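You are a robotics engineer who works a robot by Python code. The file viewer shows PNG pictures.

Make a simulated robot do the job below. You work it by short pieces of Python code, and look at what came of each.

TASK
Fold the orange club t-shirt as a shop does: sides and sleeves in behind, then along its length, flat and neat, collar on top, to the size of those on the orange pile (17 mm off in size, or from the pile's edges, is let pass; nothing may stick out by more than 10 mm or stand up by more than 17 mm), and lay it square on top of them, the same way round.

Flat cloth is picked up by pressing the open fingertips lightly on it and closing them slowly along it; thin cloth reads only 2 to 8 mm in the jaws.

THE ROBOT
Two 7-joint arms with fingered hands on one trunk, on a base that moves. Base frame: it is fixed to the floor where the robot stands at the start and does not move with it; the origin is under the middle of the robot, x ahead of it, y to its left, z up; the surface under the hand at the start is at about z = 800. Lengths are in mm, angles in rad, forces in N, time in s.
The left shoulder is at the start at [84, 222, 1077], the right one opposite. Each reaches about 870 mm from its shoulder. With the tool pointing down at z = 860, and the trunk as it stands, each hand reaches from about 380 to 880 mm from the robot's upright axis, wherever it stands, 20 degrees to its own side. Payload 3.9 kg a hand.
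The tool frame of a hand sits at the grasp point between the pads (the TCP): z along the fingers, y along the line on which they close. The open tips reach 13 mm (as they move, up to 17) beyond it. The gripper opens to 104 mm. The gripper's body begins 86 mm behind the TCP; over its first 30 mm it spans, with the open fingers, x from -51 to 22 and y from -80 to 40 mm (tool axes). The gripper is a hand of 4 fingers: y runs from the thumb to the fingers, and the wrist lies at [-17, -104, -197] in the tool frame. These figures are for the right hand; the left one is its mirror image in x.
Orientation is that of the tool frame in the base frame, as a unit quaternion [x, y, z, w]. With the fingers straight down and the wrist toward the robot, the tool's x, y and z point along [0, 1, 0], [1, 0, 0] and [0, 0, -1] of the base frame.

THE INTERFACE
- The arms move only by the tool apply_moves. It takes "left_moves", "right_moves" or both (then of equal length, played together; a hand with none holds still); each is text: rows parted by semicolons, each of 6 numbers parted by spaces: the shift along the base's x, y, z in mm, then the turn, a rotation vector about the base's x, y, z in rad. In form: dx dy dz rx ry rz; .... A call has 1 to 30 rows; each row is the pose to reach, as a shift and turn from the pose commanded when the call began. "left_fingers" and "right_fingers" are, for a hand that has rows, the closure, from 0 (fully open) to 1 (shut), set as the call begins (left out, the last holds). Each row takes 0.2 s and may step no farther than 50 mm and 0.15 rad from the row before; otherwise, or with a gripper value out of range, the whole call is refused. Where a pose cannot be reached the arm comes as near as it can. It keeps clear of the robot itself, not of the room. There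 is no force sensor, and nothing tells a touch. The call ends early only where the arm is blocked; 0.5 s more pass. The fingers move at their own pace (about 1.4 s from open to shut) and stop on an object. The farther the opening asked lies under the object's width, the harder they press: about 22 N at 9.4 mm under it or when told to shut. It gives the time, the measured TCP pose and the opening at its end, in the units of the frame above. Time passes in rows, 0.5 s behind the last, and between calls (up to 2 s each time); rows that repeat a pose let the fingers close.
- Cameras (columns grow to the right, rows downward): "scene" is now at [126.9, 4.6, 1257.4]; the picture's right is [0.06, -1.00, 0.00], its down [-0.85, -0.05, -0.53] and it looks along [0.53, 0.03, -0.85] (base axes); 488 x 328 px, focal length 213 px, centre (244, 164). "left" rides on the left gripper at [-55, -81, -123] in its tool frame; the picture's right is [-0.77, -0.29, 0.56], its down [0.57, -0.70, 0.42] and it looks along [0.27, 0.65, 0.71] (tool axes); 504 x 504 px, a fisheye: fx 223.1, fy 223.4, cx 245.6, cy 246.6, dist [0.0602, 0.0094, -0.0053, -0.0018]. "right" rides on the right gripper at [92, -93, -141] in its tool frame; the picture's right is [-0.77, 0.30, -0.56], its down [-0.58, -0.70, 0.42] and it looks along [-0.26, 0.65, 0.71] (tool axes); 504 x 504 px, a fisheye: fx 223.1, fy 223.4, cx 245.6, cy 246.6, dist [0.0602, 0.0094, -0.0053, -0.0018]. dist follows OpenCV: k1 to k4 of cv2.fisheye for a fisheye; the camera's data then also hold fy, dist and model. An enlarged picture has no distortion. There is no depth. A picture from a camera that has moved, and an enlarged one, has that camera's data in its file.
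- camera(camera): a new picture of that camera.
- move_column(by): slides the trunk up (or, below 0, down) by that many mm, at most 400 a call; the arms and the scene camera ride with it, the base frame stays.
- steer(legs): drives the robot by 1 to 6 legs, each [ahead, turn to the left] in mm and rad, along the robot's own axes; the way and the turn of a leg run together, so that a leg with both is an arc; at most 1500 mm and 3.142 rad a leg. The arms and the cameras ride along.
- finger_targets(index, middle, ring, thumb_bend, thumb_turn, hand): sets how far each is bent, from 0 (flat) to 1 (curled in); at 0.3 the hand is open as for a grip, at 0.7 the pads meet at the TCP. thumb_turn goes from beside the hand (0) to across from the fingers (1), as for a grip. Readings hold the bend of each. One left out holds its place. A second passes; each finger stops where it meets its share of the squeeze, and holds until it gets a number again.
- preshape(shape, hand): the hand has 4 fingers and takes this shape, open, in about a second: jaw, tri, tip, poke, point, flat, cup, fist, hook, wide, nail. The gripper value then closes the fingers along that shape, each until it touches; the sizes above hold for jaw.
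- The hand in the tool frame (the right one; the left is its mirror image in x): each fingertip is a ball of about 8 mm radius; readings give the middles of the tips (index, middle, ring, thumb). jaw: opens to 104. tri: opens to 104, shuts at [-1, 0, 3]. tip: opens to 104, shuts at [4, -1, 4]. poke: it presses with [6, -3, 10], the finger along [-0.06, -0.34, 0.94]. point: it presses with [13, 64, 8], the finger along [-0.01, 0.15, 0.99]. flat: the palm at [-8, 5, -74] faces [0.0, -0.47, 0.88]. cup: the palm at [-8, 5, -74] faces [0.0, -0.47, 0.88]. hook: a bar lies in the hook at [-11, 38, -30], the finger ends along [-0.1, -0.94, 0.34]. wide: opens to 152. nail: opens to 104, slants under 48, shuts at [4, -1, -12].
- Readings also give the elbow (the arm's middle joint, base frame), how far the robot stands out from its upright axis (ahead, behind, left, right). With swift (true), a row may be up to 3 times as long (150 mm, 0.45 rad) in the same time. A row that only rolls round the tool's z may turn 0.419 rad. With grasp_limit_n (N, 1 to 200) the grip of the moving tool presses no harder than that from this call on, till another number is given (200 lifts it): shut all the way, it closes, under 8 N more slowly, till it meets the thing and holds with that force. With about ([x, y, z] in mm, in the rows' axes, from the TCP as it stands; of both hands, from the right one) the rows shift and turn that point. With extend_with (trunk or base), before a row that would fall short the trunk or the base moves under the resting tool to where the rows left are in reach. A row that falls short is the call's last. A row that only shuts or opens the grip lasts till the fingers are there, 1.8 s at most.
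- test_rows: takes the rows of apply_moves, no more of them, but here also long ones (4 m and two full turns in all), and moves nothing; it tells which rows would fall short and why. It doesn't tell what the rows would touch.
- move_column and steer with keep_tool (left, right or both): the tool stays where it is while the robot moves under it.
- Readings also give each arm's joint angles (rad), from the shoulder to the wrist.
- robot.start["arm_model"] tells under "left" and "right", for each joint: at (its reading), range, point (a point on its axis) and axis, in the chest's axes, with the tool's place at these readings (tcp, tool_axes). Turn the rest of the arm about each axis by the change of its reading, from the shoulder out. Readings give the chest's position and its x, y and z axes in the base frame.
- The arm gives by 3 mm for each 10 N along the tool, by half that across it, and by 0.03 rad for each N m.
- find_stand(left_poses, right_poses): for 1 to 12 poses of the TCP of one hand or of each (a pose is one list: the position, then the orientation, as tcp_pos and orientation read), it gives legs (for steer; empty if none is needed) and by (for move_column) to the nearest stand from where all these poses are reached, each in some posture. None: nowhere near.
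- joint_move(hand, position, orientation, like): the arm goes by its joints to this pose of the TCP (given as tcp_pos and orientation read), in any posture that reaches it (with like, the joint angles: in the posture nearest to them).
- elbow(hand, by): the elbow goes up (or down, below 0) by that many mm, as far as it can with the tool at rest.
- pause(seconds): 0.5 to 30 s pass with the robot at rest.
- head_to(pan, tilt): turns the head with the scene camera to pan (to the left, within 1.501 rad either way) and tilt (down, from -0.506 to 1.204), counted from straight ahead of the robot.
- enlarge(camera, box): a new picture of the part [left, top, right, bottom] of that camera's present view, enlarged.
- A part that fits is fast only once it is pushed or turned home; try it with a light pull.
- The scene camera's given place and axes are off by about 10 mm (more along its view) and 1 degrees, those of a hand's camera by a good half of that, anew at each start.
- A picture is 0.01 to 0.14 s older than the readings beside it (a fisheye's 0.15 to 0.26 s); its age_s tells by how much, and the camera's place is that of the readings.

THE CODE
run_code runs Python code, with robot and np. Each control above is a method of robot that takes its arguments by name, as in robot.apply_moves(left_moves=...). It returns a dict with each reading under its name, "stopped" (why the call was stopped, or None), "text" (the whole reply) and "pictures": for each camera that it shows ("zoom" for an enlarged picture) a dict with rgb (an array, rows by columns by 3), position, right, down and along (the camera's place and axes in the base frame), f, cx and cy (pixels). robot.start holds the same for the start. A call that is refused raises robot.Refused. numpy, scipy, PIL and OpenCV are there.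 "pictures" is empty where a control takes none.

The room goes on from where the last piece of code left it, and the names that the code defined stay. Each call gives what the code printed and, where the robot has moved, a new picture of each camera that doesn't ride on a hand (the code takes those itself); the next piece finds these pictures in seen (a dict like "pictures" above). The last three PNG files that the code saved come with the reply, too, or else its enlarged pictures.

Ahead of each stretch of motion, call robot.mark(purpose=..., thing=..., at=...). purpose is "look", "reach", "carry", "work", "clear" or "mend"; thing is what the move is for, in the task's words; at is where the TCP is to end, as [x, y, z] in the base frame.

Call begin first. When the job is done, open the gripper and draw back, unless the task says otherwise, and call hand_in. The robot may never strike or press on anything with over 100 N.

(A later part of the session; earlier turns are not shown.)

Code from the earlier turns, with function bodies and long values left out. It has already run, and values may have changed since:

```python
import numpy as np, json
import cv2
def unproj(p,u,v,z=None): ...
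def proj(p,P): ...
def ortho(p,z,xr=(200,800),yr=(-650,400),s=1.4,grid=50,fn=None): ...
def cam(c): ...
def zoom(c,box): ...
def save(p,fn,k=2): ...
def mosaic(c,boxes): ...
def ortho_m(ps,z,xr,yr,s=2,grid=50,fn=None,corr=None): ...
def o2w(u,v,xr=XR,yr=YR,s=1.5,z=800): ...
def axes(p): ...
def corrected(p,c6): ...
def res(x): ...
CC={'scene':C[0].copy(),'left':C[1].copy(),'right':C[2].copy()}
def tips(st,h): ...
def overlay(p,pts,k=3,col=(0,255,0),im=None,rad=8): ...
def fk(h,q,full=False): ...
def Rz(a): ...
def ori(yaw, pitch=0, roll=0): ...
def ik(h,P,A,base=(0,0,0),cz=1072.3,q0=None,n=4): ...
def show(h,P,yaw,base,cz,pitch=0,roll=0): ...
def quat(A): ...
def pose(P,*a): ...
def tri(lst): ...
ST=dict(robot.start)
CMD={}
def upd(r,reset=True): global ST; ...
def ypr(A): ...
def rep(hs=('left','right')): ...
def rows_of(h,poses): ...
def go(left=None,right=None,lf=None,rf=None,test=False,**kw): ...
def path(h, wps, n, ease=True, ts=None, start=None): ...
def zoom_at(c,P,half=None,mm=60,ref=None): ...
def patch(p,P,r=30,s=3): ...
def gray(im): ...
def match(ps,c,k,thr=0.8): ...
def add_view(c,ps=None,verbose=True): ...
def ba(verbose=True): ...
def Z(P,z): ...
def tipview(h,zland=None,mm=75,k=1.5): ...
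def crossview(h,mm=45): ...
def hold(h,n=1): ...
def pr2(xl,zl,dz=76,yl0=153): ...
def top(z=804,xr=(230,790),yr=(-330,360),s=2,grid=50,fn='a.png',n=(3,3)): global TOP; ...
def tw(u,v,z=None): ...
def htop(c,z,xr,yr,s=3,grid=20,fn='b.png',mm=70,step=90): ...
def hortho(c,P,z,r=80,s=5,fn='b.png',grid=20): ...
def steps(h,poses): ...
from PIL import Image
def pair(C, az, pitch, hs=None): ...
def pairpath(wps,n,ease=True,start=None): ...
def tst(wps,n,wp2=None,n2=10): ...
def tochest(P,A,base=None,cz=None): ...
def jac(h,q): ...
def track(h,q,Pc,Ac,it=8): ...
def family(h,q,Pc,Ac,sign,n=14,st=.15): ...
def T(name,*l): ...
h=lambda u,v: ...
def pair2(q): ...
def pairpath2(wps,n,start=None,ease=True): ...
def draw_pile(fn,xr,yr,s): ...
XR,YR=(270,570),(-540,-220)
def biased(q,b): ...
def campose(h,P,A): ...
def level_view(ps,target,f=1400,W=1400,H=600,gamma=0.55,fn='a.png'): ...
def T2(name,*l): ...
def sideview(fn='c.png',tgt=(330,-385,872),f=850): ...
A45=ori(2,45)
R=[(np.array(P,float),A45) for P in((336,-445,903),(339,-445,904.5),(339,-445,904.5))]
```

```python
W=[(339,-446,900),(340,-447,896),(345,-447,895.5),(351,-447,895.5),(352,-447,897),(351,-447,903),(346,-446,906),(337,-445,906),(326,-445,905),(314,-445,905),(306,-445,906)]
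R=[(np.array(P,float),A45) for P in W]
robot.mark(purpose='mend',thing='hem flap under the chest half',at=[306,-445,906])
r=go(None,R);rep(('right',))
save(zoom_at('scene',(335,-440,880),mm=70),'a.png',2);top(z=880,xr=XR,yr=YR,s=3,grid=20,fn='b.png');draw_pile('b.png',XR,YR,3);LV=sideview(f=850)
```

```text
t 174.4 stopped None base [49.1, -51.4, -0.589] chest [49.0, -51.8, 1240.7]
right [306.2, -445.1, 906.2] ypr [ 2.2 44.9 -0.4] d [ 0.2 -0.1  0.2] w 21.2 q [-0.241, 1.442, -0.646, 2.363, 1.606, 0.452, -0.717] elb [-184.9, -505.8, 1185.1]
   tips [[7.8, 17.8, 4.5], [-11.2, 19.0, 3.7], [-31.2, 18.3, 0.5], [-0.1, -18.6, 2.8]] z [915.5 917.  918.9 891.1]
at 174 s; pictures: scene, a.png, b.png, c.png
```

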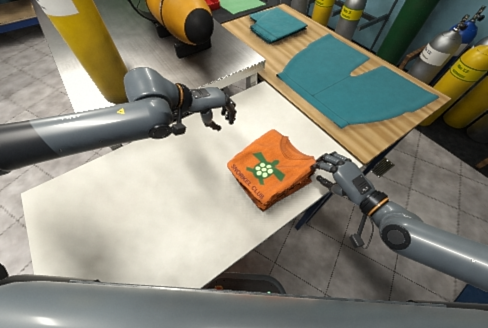

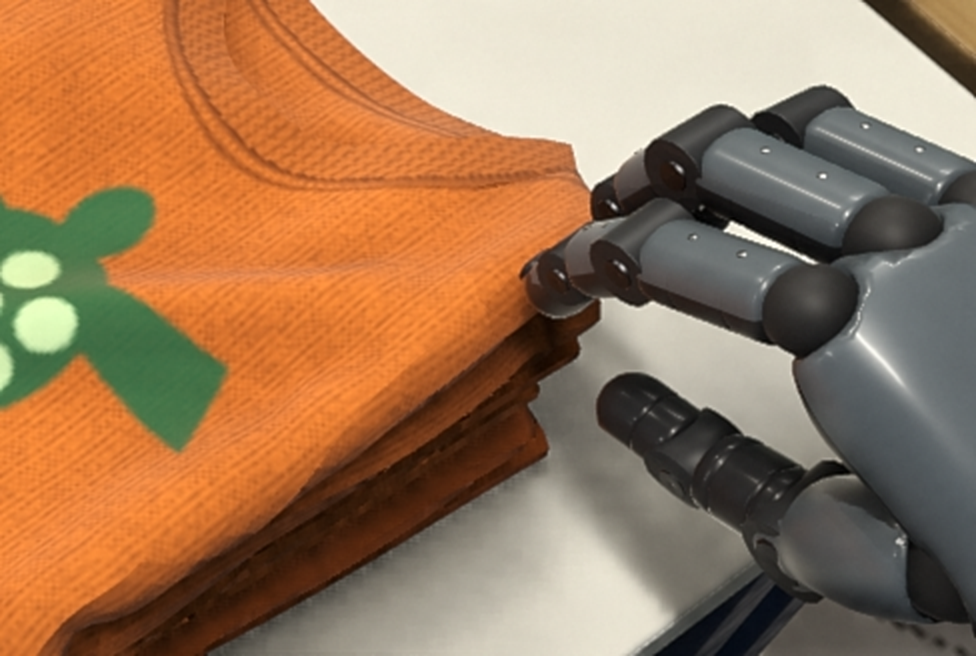

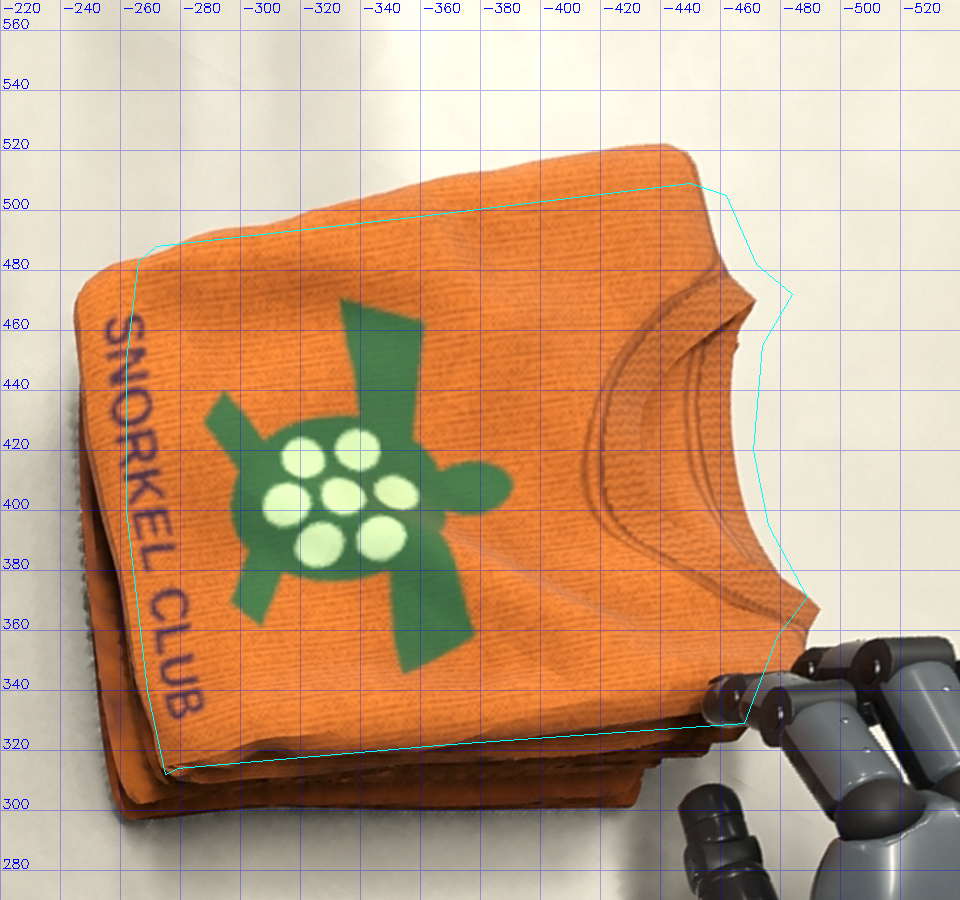

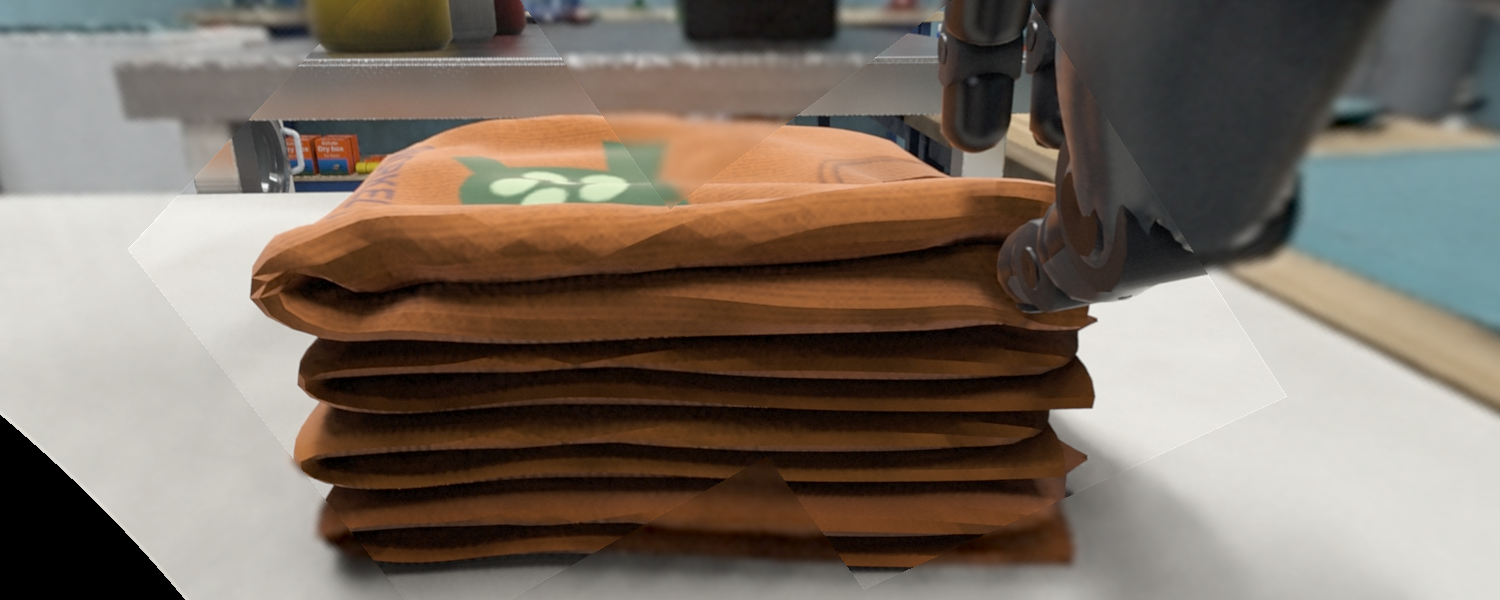

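```python
def atx(q,u,v,x):
    d=unproj(q,u,v);return q['position']+d*(x-q['position'][0])/d[0]
print(LV['position'].round(1))
for nm,uv,x in (('far ridge',(620,115),460),('far ridge2',(820,127),470),('near shoulder top',(1000,178),340),('near mid top',(680,205),335),('near fold top',(370,213),328),
                ('seam',(985,238),332),('seam mid',(680,270),322),('hem bottom',(680,337),322),('pile top shirt bottom',(680,406),320),('2nd bottom',(680,482),319),('3rd bottom',(680,556),318),('fold apex',(251,283),314),('pile apex',(298,382),312),('pile ns',(1078,345),325),('hem corner',(1096,321),325)):
    print(nm,atx(LV,*uv,x).round(1))
zl=zoom_at('left',(440,-350,878),mm=130);ql=corrected(zl,CC['left'])
ps=[corrected(cam('left'),CC['left']),ql]
level_view(ps,(420,-340,878),f=1100,W=1300,H=900,gamma=.9,fn='a.png')
ortho_m(ps,880,XR,YR,3,20,'b.png');draw_pile('b.png',XR,YR,3)
```

```text
[ 129.6 -390.4  943.4]
far ridge [ 460.  -331.5  900.7]
far ridge2 [ 470.  -408.9  895.1]
near shoulder top [ 340.  -446.8  901.2]
near mid top [ 335.  -367.5  895. ]
near fold top [ 328.  -293.   894.2]
seam [ 332.  -442.5  887.9]
seam mid [ 322.  -368.6  882.3]
hem bottom [ 322.  -368.1  865.1]
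pile top shirt bottom [ 320.  -367.8  847.3]
2nd bottom [ 319.  -367.3  826.1]
3rd bottom [ 318.  -366.8  804.2]
fold apex [ 314.  -269.3  880.8]
pile apex [ 312.  -277.1  856.5]
pile ns [ 325.  -465.9  862.8]
hem corner [ 325.  -469.4  869.2]
at 174 s; pictures: a.png, b.png
```

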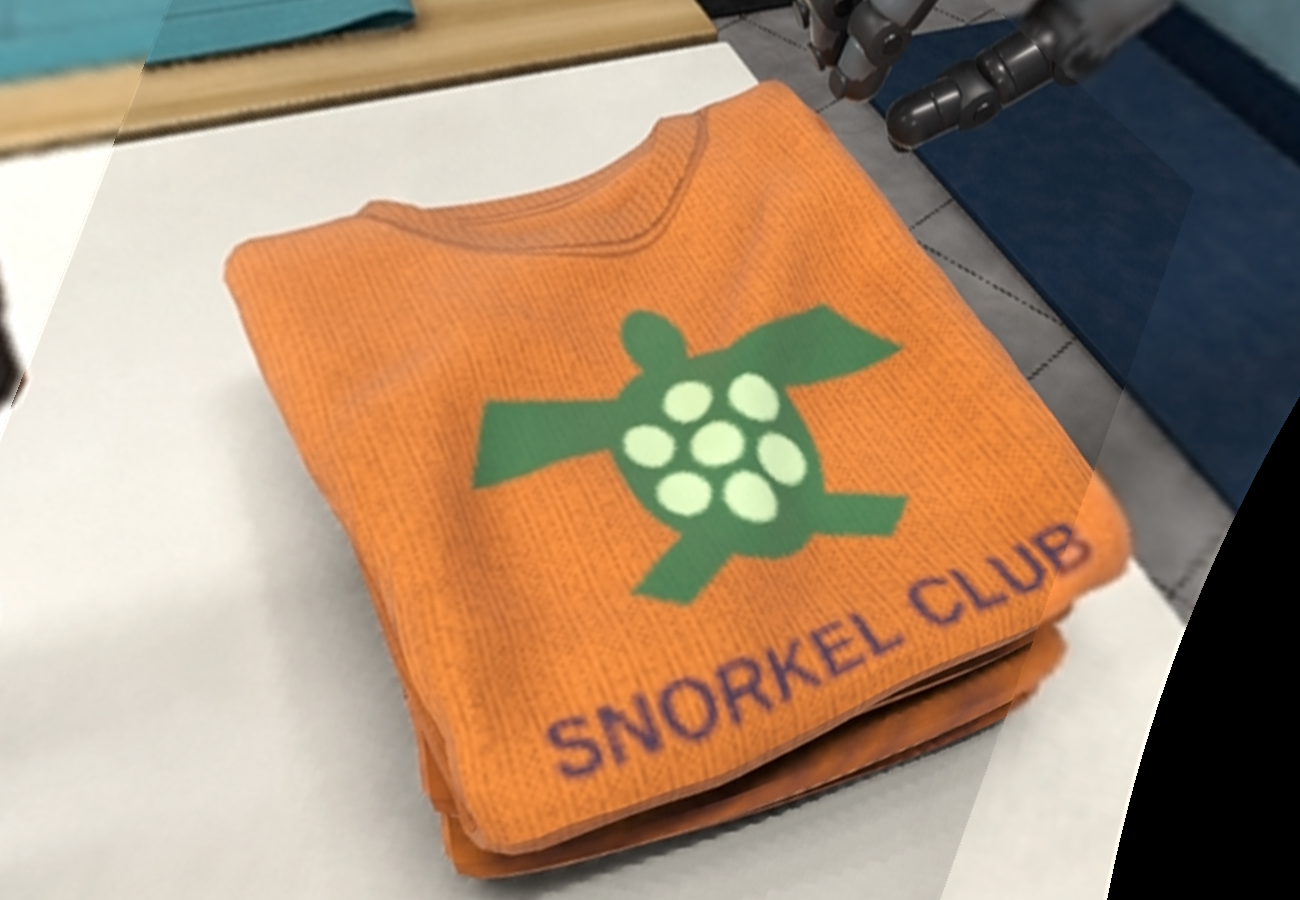

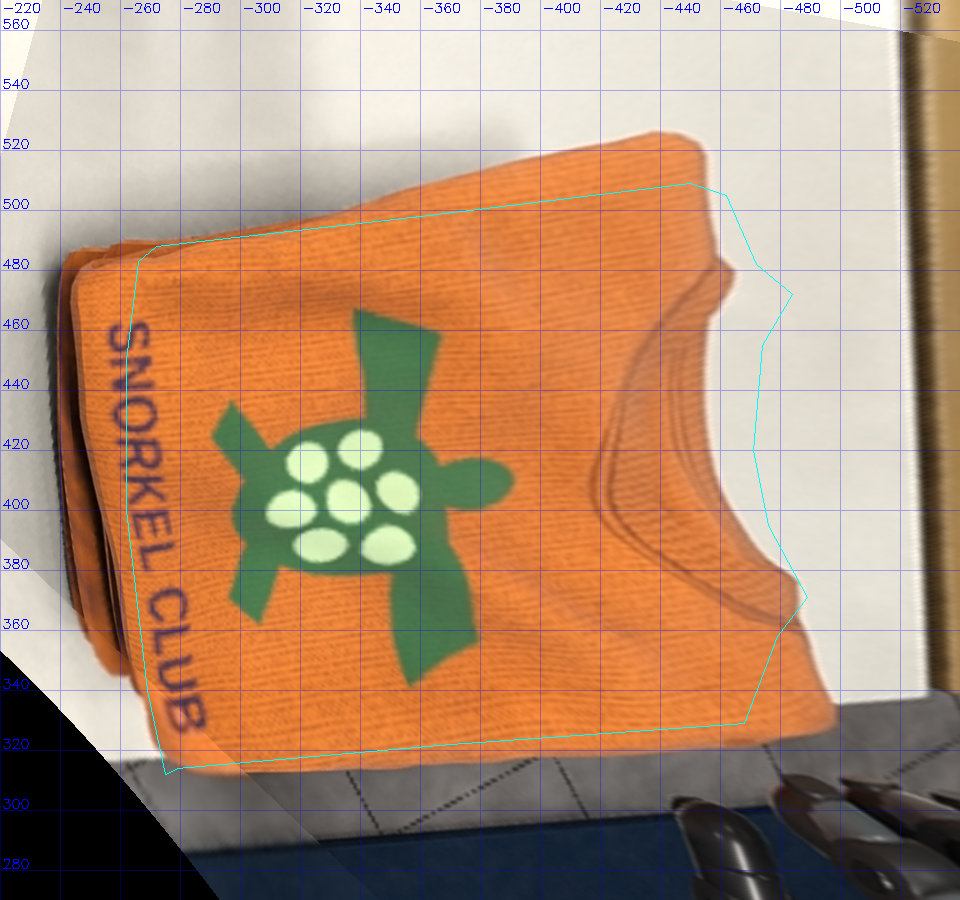

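```python
upd({})
PLq=np.array([462,-345,887.]);PRq=np.array([280,-417,888.])
AL=ori(-84,-1);AR=ori(5,0,0)
for rl in(-4,0,4):
    A=ori(5,0,rl);print(rl,(np.array([[12,59,3],[-11,60,4],[-35,60,0]])@A.T).round(1).tolist())
print((np.array([[-12,59,3],[11,60,4],[35,60,0],[0,-60,1]])@AL.T+PLq).round(1))
```

```text
-4 [[57.8, 16.9, -3.8], [60.8, -6.0, -3.2], [62.8, -29.6, 2.4]]
0 [[57.7, 17.1, -3.0], [60.7, -5.7, -4.0], [62.8, -29.6, 0.0]]
4 [[57.7, 17.3, -2.2], [60.7, -5.4, -4.8], [62.8, -29.6, -2.4]]
[[ 456.2 -404.9  883. ]
 [ 479.2 -403.4  882. ]
 [ 503.1 -401.   886. ]
 [ 455.7 -285.3  887. ]]
at 174 s; pictures: none, as the robot has not moved
```

```python
AL=ori(-84,1);AR=ori(5,0,3)
L=path('left',[((480,-335,950),ori(-84,4)),(Z(PLq,915),AL),(PLq,AL)],12)
R=path('right',[((290,-432,925),ori(4,22,1)),(Z(PRq,920),AR),(PRq,AR)],12)
print(steps('left',L),steps('right',R))
t=robot.test_rows(left_moves=rows_of('left',L),right_moves=rows_of('right',R));print(t['text'][:400])
if 'every row' in t['text']:
    robot.mark(purpose='mend',thing='folded orange club t-shirt (press it and turn it square on the pile)',at=[float(v) for v in PLq])
    r=go(L,R,lf=0,rf=0,grasp_limit_n=200);rep()
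    save(zoom_at('scene',(412,-380,880),mm=130),'a.png',2);save(cam('left'),'b.png',2);save(zoom_at('right',(340,-400,875),mm=90),'c.png',2)
```

```text
(np.float64(19.2), 0.035) (np.float64(21.0), 0.092)
every row is in reach
left fingertips at the last pose, as now bent (base frame): [[456.0, -364.0, 883.0], [475.0, -363.0, 884.0], [495.0, -360.0, 887.0], [460.0, -326.0, 884.0]]
right fingertips at the last pose, as now bent (base frame): [[297.0, -407.0, 884.0], [299.0, -426.0, 883.0], [300.0, -446.0, 886.0], [261.0, -418.0, 885.0]]
t 179.8 stopped None base [49.1, -51.4, -0.589] chest [49.0, -51.4, 1240.5]
left [461.6, -344.4, 887.4] ypr [-84.    0.9  -0. ] d [-0.4  0.6  0.4] w 100.9 q [0.784, 0.796, -1.197, 1.998, 0.675, -0.899, 0.548] elb [495.0, 113.0, 1106.0]
   tips [[-11.5, 58.7, 2.5], [11.4, 60.1, 4.0], [35.3, 59.4, 0.5], [0.1, -60.3, 1.1]] z [885.8 884.4 887.8 885.3]
right [279.5, -417.2, 888.2] ypr [4.6 0.  3. ] d [-0.5 -0.2  0.2] w 101.2 q [1.035, 1.646, -1.869, 2.426, 0.169, -0.396, 1.201] elb [-91.1, -558.0, 1280.1]
   tips [[12.2, 58.1, 1.7], [-11.0, 59.8, 3.9], [-35.0, 59.8, 1.0], [0.3, -59.7, 0.3]] z [887.2 883.8 885.4 887.9]
at 180 s; pictures: scene, a.png, b.png, c.png
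```

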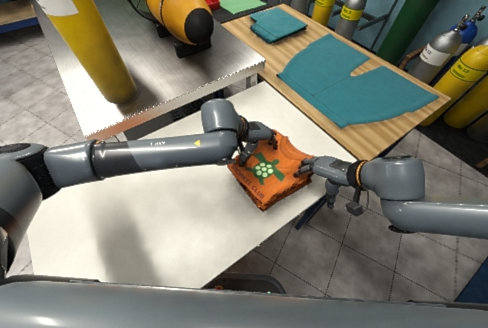

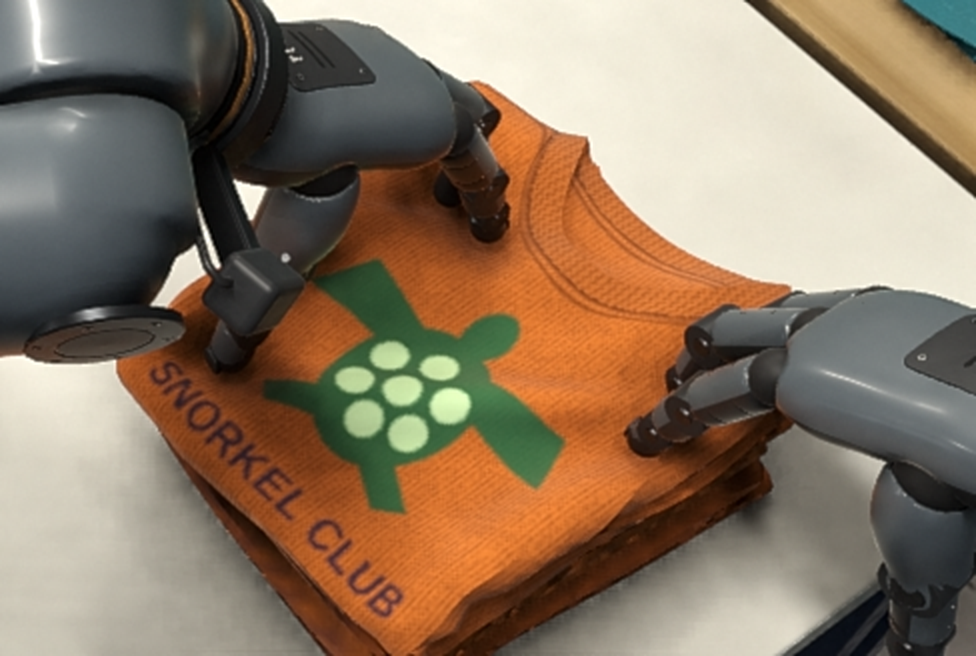

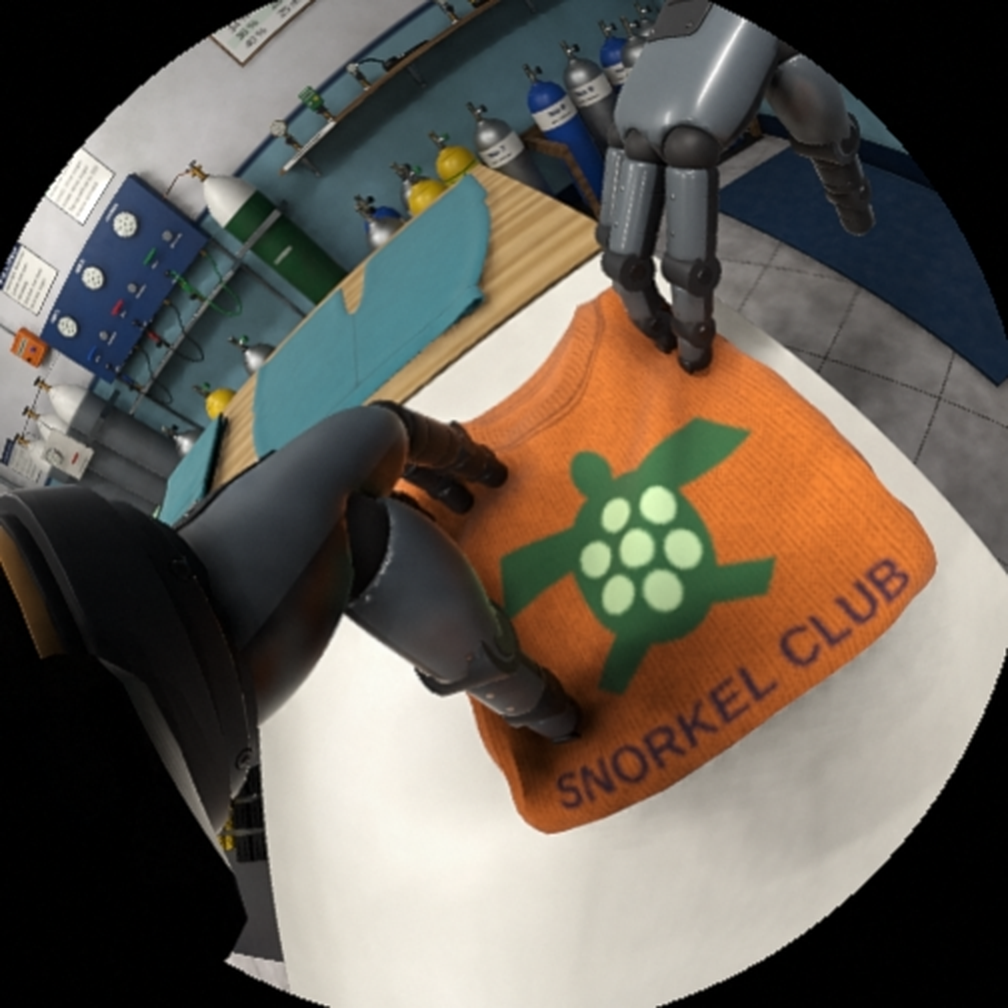

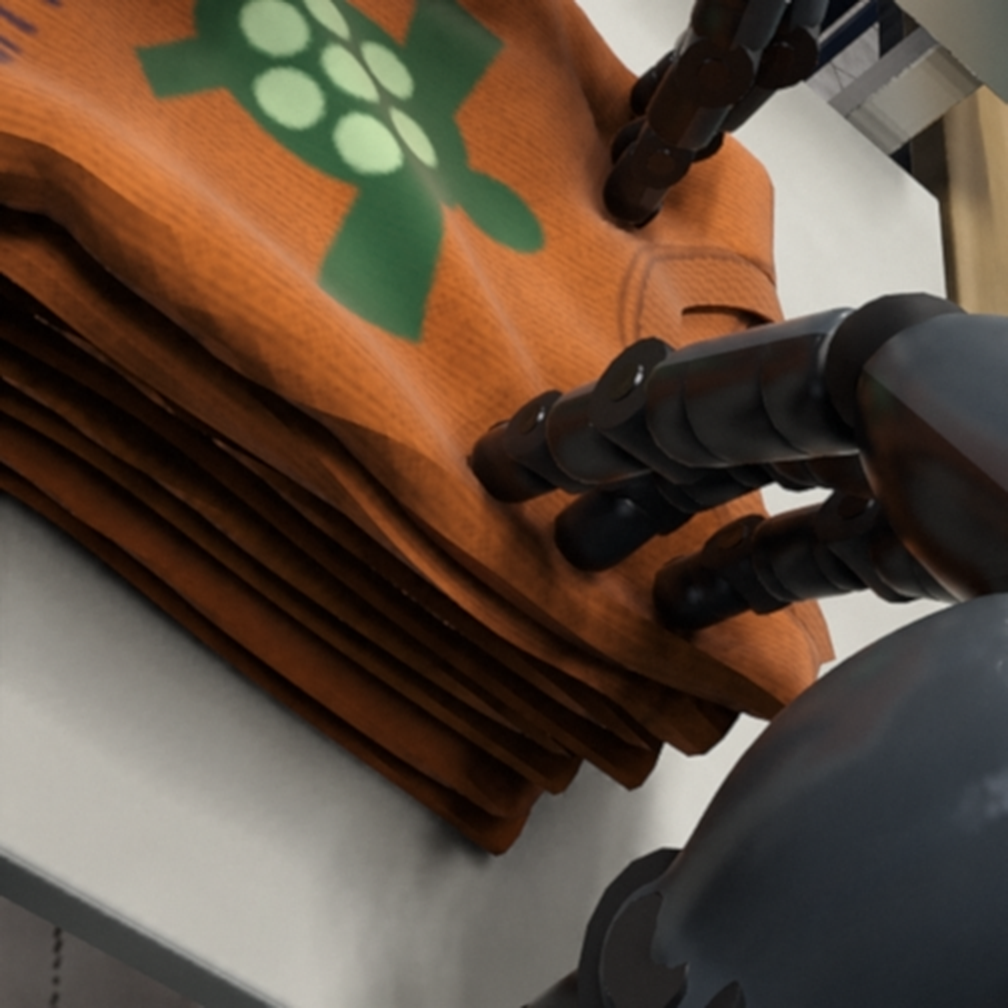

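```python
PLq[2]=883;PRq[2]=884
r=go([(PLq,AL)],[(PRq,AR)]);rep()
```

```text
t 180.6 stopped None base [49.1, -51.4, -0.589] chest [48.7, -51.6, 1240.6]
left [461.6, -345.0, 884.5] ypr [-84.    1.   -0.1] d [-0.4  0.   1.5] w 99.5 q [0.778, 0.792, -1.201, 1.991, 0.668, -0.892, 0.548] elb [493.9, 112.9, 1105.1]
   tips [[-11.5, 58.7, 2.5], [11.4, 60.1, 4.0], [35.3, 59.4, 0.5], [0.1, -60.3, 1.1]] z [883.1 881.6 885.  882.3]
right [279.7, -416.6, 884.7] ypr [4.6 0.2 3. ] d [-0.3  0.4  0.7] w 101.2 q [1.018, 1.635, -1.859, 2.416, 0.147, -0.394, 1.215] elb [-90.0, -559.1, 1277.0]
   tips [[12.2, 58.1, 1.7], [-11.0, 59.8, 3.9], [-35.0, 59.8, 1.0], [0.3, -59.7, 0.3]] z [883.8 880.4 882.1 884.2]
at 181 s; pictures: scene
```

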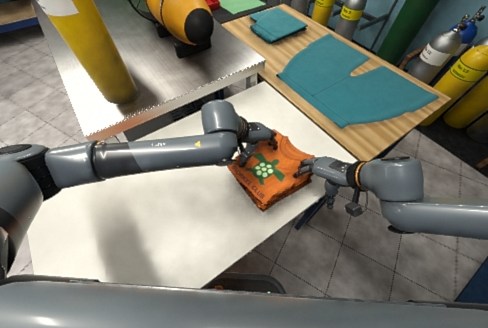

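```python
PIV=np.array([345,-335,0.])
def rotp(P,A,deg,dz=0,shift=(0,0,0)):
    Rm=Rz(np.radians(deg));return PIV+Rm@(np.array(P)-PIV)+[0,0,dz]+np.array(shift),Rm@A
angs=[-.6,-1.6,-2.8,-3.9,-4.5]
L=[rotp(PLq,AL,a) for a in angs];R=[rotp(PRq,AR,a,-0.5) for a in angs]
robot.mark(purpose='mend',thing='folded orange club t-shirt (turn it square on the pile)',at=[float(v) for v in L[-1][0]])
r=go(L,R);rep()
top(z=880,xr=XR,yr=YR,s=3,grid=20,fn='a.png');draw_pile('a.png',XR,YR,3)
ps=[corrected(cam('left'),CC['left']),corrected(zoom_at('left',(430,-275,875),mm=80),CC['left'])]
ortho_m(ps,876,XR,YR,3,20,'b.png');draw_pile('b.png',XR,YR,3)
save(zoom_at('right',(335,-380,875),mm=100),'c.png',2)
```

```text
t 182.1 stopped None base [49.1, -51.4, -0.589] chest [48.8, -51.5, 1240.5]
left [460.9, -354.4, 884.5] ypr [-88.4   1.2   0.3] d [ 0.  -0.3  1.5] w 94.5 q [0.819, 0.777, -1.215, 1.957, 0.744, -0.859, 0.454] elb [498.0, 103.0, 1109.9]
   tips [[-10.5, 51.7, 5.8], [10.7, 58.7, 4.0], [35.3, 59.4, 0.5], [-0.9, -61.5, 0.2]] z [879.7 881.7 885.4 883.1]
right [273.8, -411.5, 883.7] ypr [0.5 0.1 3.2] d [0.  0.1 0.2] w 100.6 q [0.951, 1.642, -1.822, 2.44, 0.063, -0.452, 1.328] elb [-95.0, -557.2, 1273.2]
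   tips [[12.2, 58.1, 1.7], [-11.1, 60.1, 3.4], [-34.7, 60.6, -0.2], [0.3, -59.7, 0.3]] z [882.8 879.8 882.1 883.3]
at 182 s; pictures: scene, a.png, b.png, c.png
```

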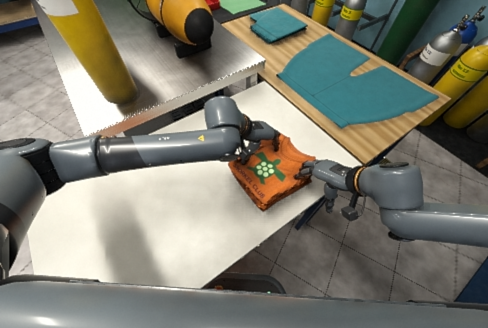

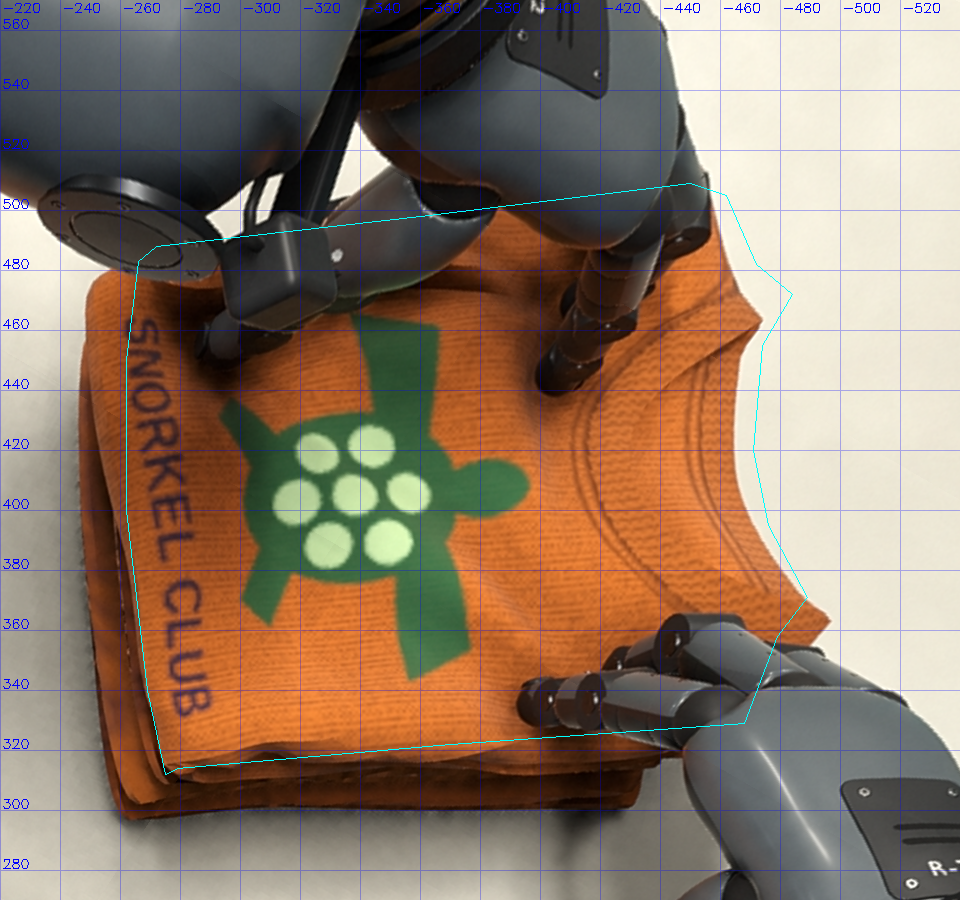

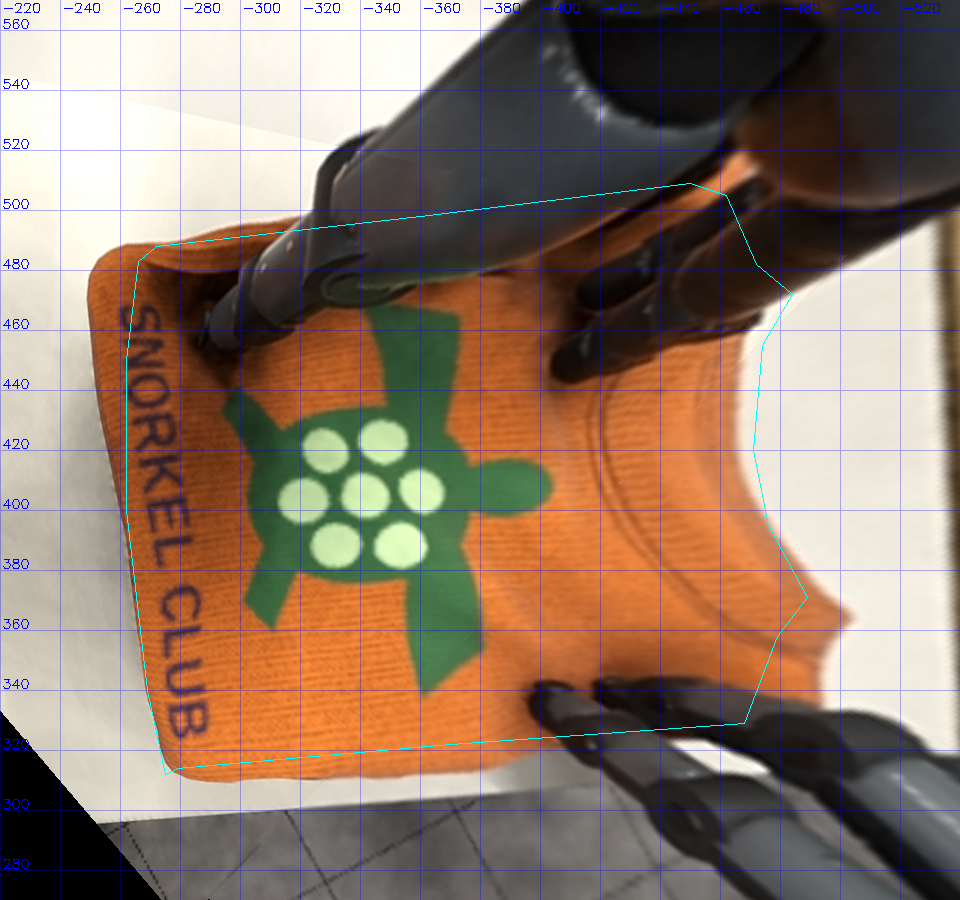

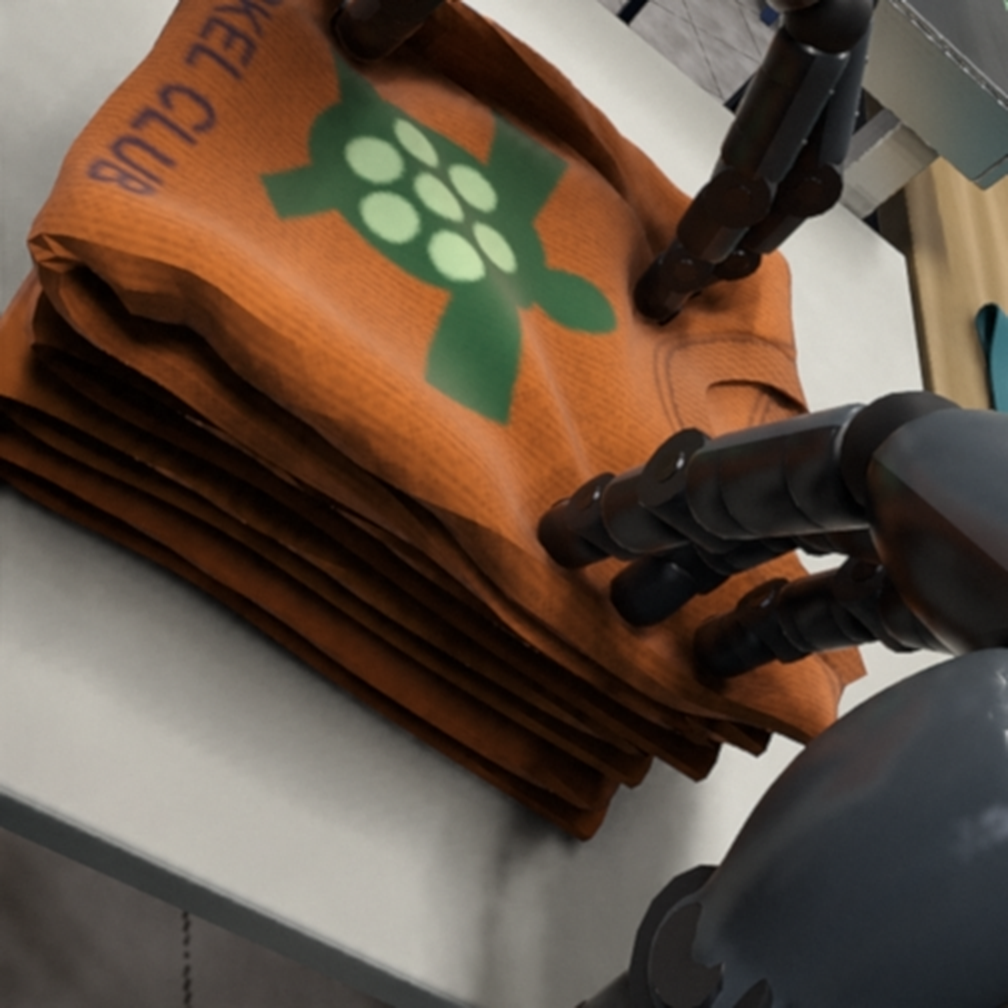

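```python
PL1,AL1=CMD['left'];PR1,AR1=CMD['right']
PIV=np.array([330,-415,0.])
L=[rotp(PL1,AL1,a,dz,(sx,0,0)) for a,dz,sx in((-.6,.7,-.3),(-1.4,1.2,-.7),(-2.2,1.3,-1.1),(-2.6,1.3,-1.3),(-2.6,3,-1.3))]
PLe,ALe=L[-1]
L+=path('left',[(Z(PLe,915),ALe),((520,-300,975),ori(-86,10))],8,start=L[-1])
R=hold('right',7)+path('right',[(Z(PR1,912),AR1),((262,-425,935),ori(2,20,1))],6)
print(steps('left',L),steps('right',R))
robot.mark(purpose='mend',thing='folded orange club t-shirt (turn it square on the pile)',at=[float(v) for v in PLe])
r=go(L,R);rep()
top(z=882,xr=XR,yr=YR,s=3,grid=20,fn='a.png');draw_pile('a.png',XR,YR,3)
ps=[corrected(cam('left'),CC['left']),corrected(zoom_at('left',(420,-340,878),mm=130),CC['left'])]
level_view(ps,(420,-340,878),f=1000,W=1300,H=900,gamma=.9,fn='b.png')
LV=sideview(f=850);print(LV['position'].round())
```

```text
(np.float64(26.6), 0.039) (np.float64(20.7), 0.094)
t 185.4 stopped None base [49.1, -51.4, -0.589] chest [48.8, -52.1, 1241.7]
left [519.4, -299.8, 975.3] ypr [-86.2   9.8   0.1] d [-0.6  0.2  0.3] w 97.1 q [0.777, 1.126, -1.028, 2.18, 0.939, -0.719, 0.379] elb [502.0, 188.1, 1169.1]
   tips [[-12.1, 59.3, 3.1], [10.7, 58.7, 4.0], [35.3, 59.4, 0.5], [0.1, -60.4, 2.0]] z [982.3 981.3 985.  963.1]
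right [261.9, -425.6, 934.6] ypr [ 1.7 19.9  1.4] d [-0.1 -0.6 -0.4] w 101.2 q [0.737, 1.883, -1.569, 2.339, -1.421, -0.251, 2.719] elb [-144.0, -528.0, 1314.0]
   tips [[12.2, 58.1, 1.7], [-10.5, 60.7, 4.0], [-35.2, 58.8, 1.1], [0.3, -59.7, 0.3]] z [953.  951.3 952.8 914. ]
[ 130. -338. 1028.]
at 192 s; pictures: scene, a.png, b.png, c.png
```

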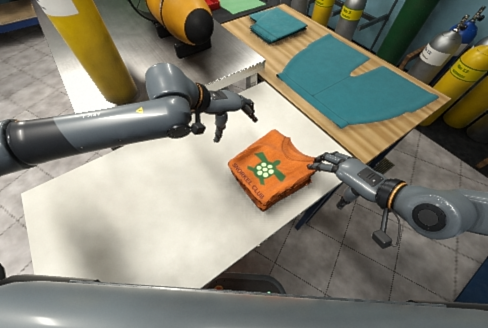

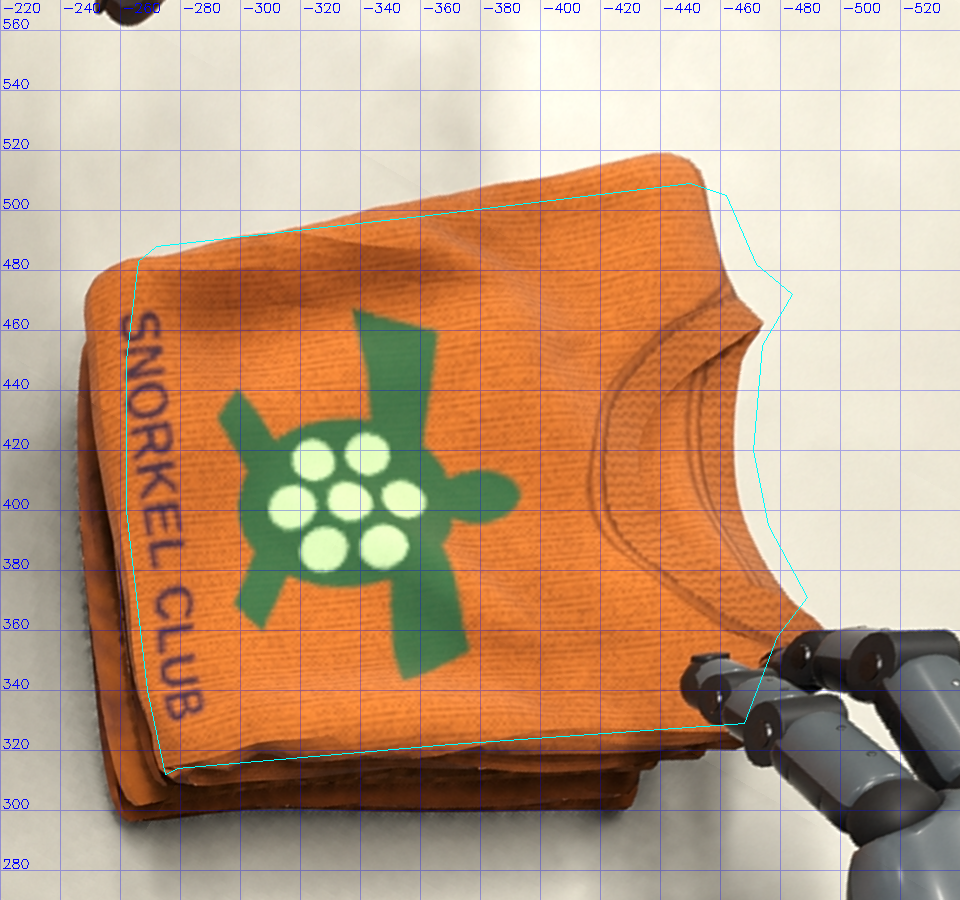

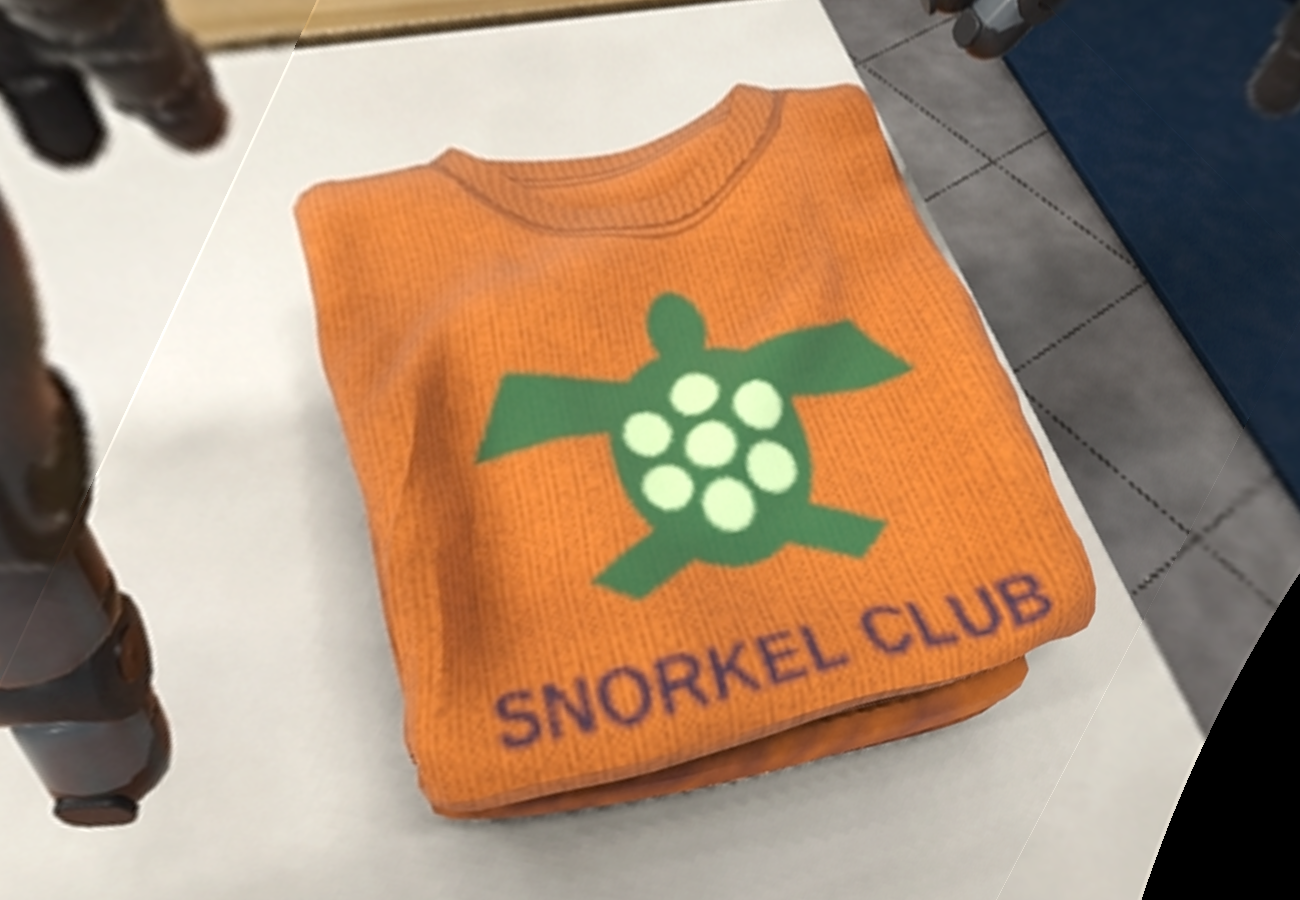

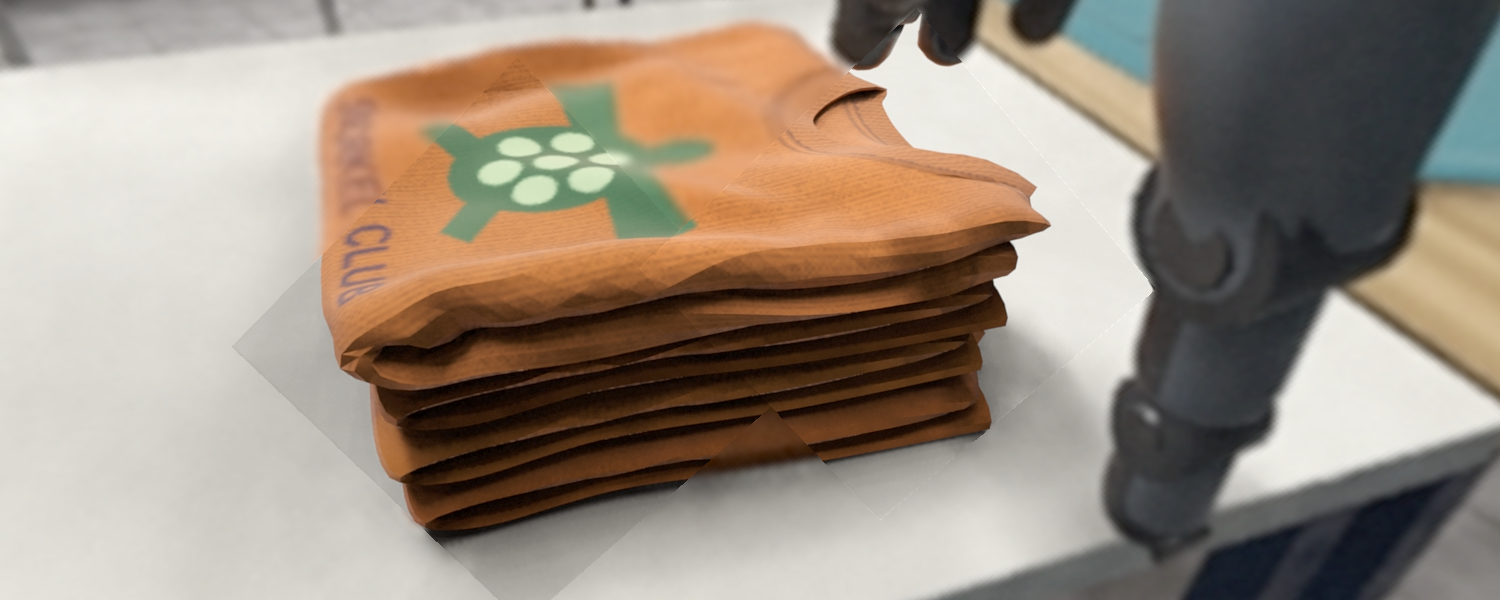

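```python
def tiles(c,pts,mm):
    ref=cam(c)
    return [corrected(ref,CC[c])]+[corrected(zoom_at(c,P,mm=mm,ref=ref),CC[c]) for P in pts]
def orth(ps,z,xr,yr,s):
    H=int((xr[1]-xr[0])*s);W=int((yr[1]-yr[0])*s)
    v,u=np.mgrid[:H,:W];zz=z if np.ndim(z) else np.full((H,W),float(z))
    P=np.stack([xr[1]-(v+.5)/s,yr[1]-(u+.5)/s,zz],-1).reshape(-1,3)
    out=np.zeros((H,W,3),np.float32)
    for p in ps:
        uv=np.nan_to_num(proj(p,P),nan=-10).reshape(H,W,2).astype(np.float32)
        hh,ww=p['rgb'].shape[:2];m=(uv[...,0]>1)&(uv[...,0]<ww-2)&(uv[...,1]>1)&(uv[...,1]<hh-2)
        im=cv2.remap(p['rgb'],uv[...,0],uv[...,1],cv2.INTER_LINEAR);out[m]=im[m]
    return out
def hp(im):
    g=np.log(im[...,0]*.6+im[...,1]*.4+8);g=cv2.GaussianBlur(g,(0,0),1.0)-cv2.GaussianBlur(g,(0,0),5)
    return g/np.sqrt(cv2.GaussianBlur(g*g,(0,0),8)+1e-5)
grid_pts=[(x,y,882) for x in(345,410,480) for y in(-290,-370,-450)]
TS=tiles('scene',grid_pts,45);TL=tiles('left',grid_pts,55)
SX,SY=(295,535),(-515,-235)
a=orth(TS[1:],885,SX,SY,2);b_=orth(TL[1:],885,SX,SY,2)
Image.fromarray(np.hstack([a,b_]).astype(np.uint8)).save('a.png')
Image.fromarray(np.clip(128+50*np.hstack([hp(a),hp(b_)]),0,255).astype(np.uint8)).save('b.png')
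print(TS[0]['position'].round(),TL[0]['position'].round())
```

```text
[ 162. -119. 1423.] [ 440. -189. 1111.]
at 199 s; pictures: a.png, b.png
```

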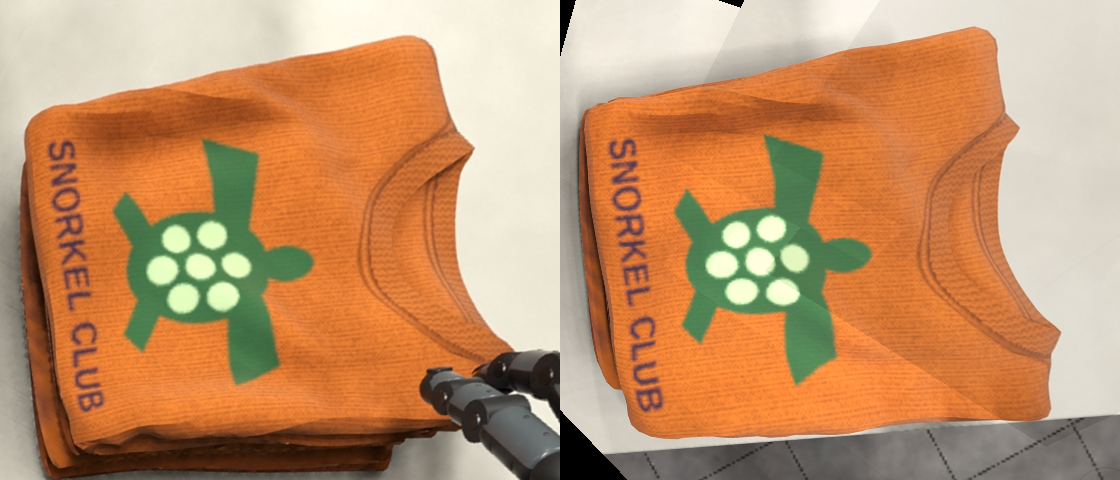

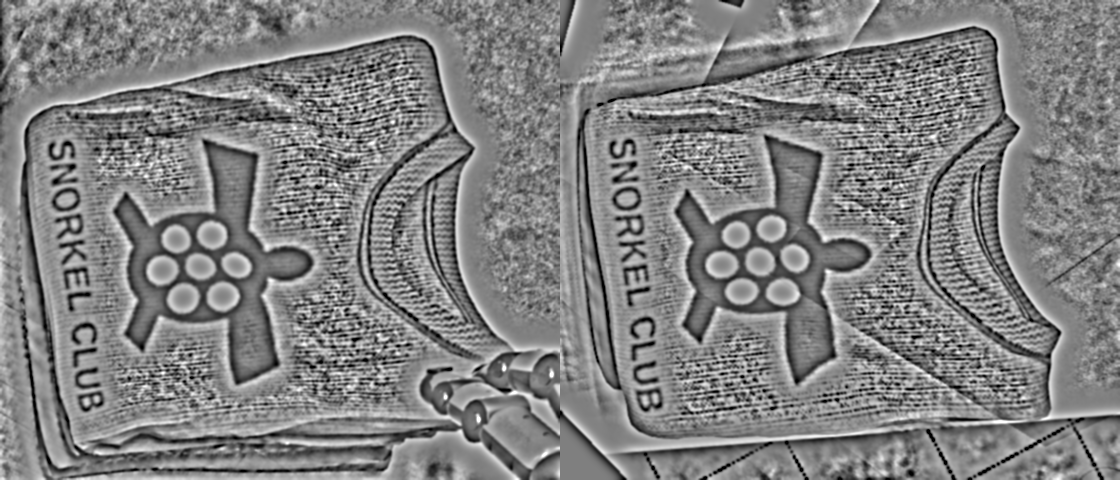

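```python
import matplotlib;matplotlib.use('Agg')
```

```text
Traceback (most recent call last):
  File "code107", line 1, in <module>
    import matplotlib;matplotlib.use('Agg')
    ^^^^^^^^^^^^^^^^^
ModuleNotFoundError: No module named 'matplotlib'
at 199 s; pictures: none, as the robot has not moved
```

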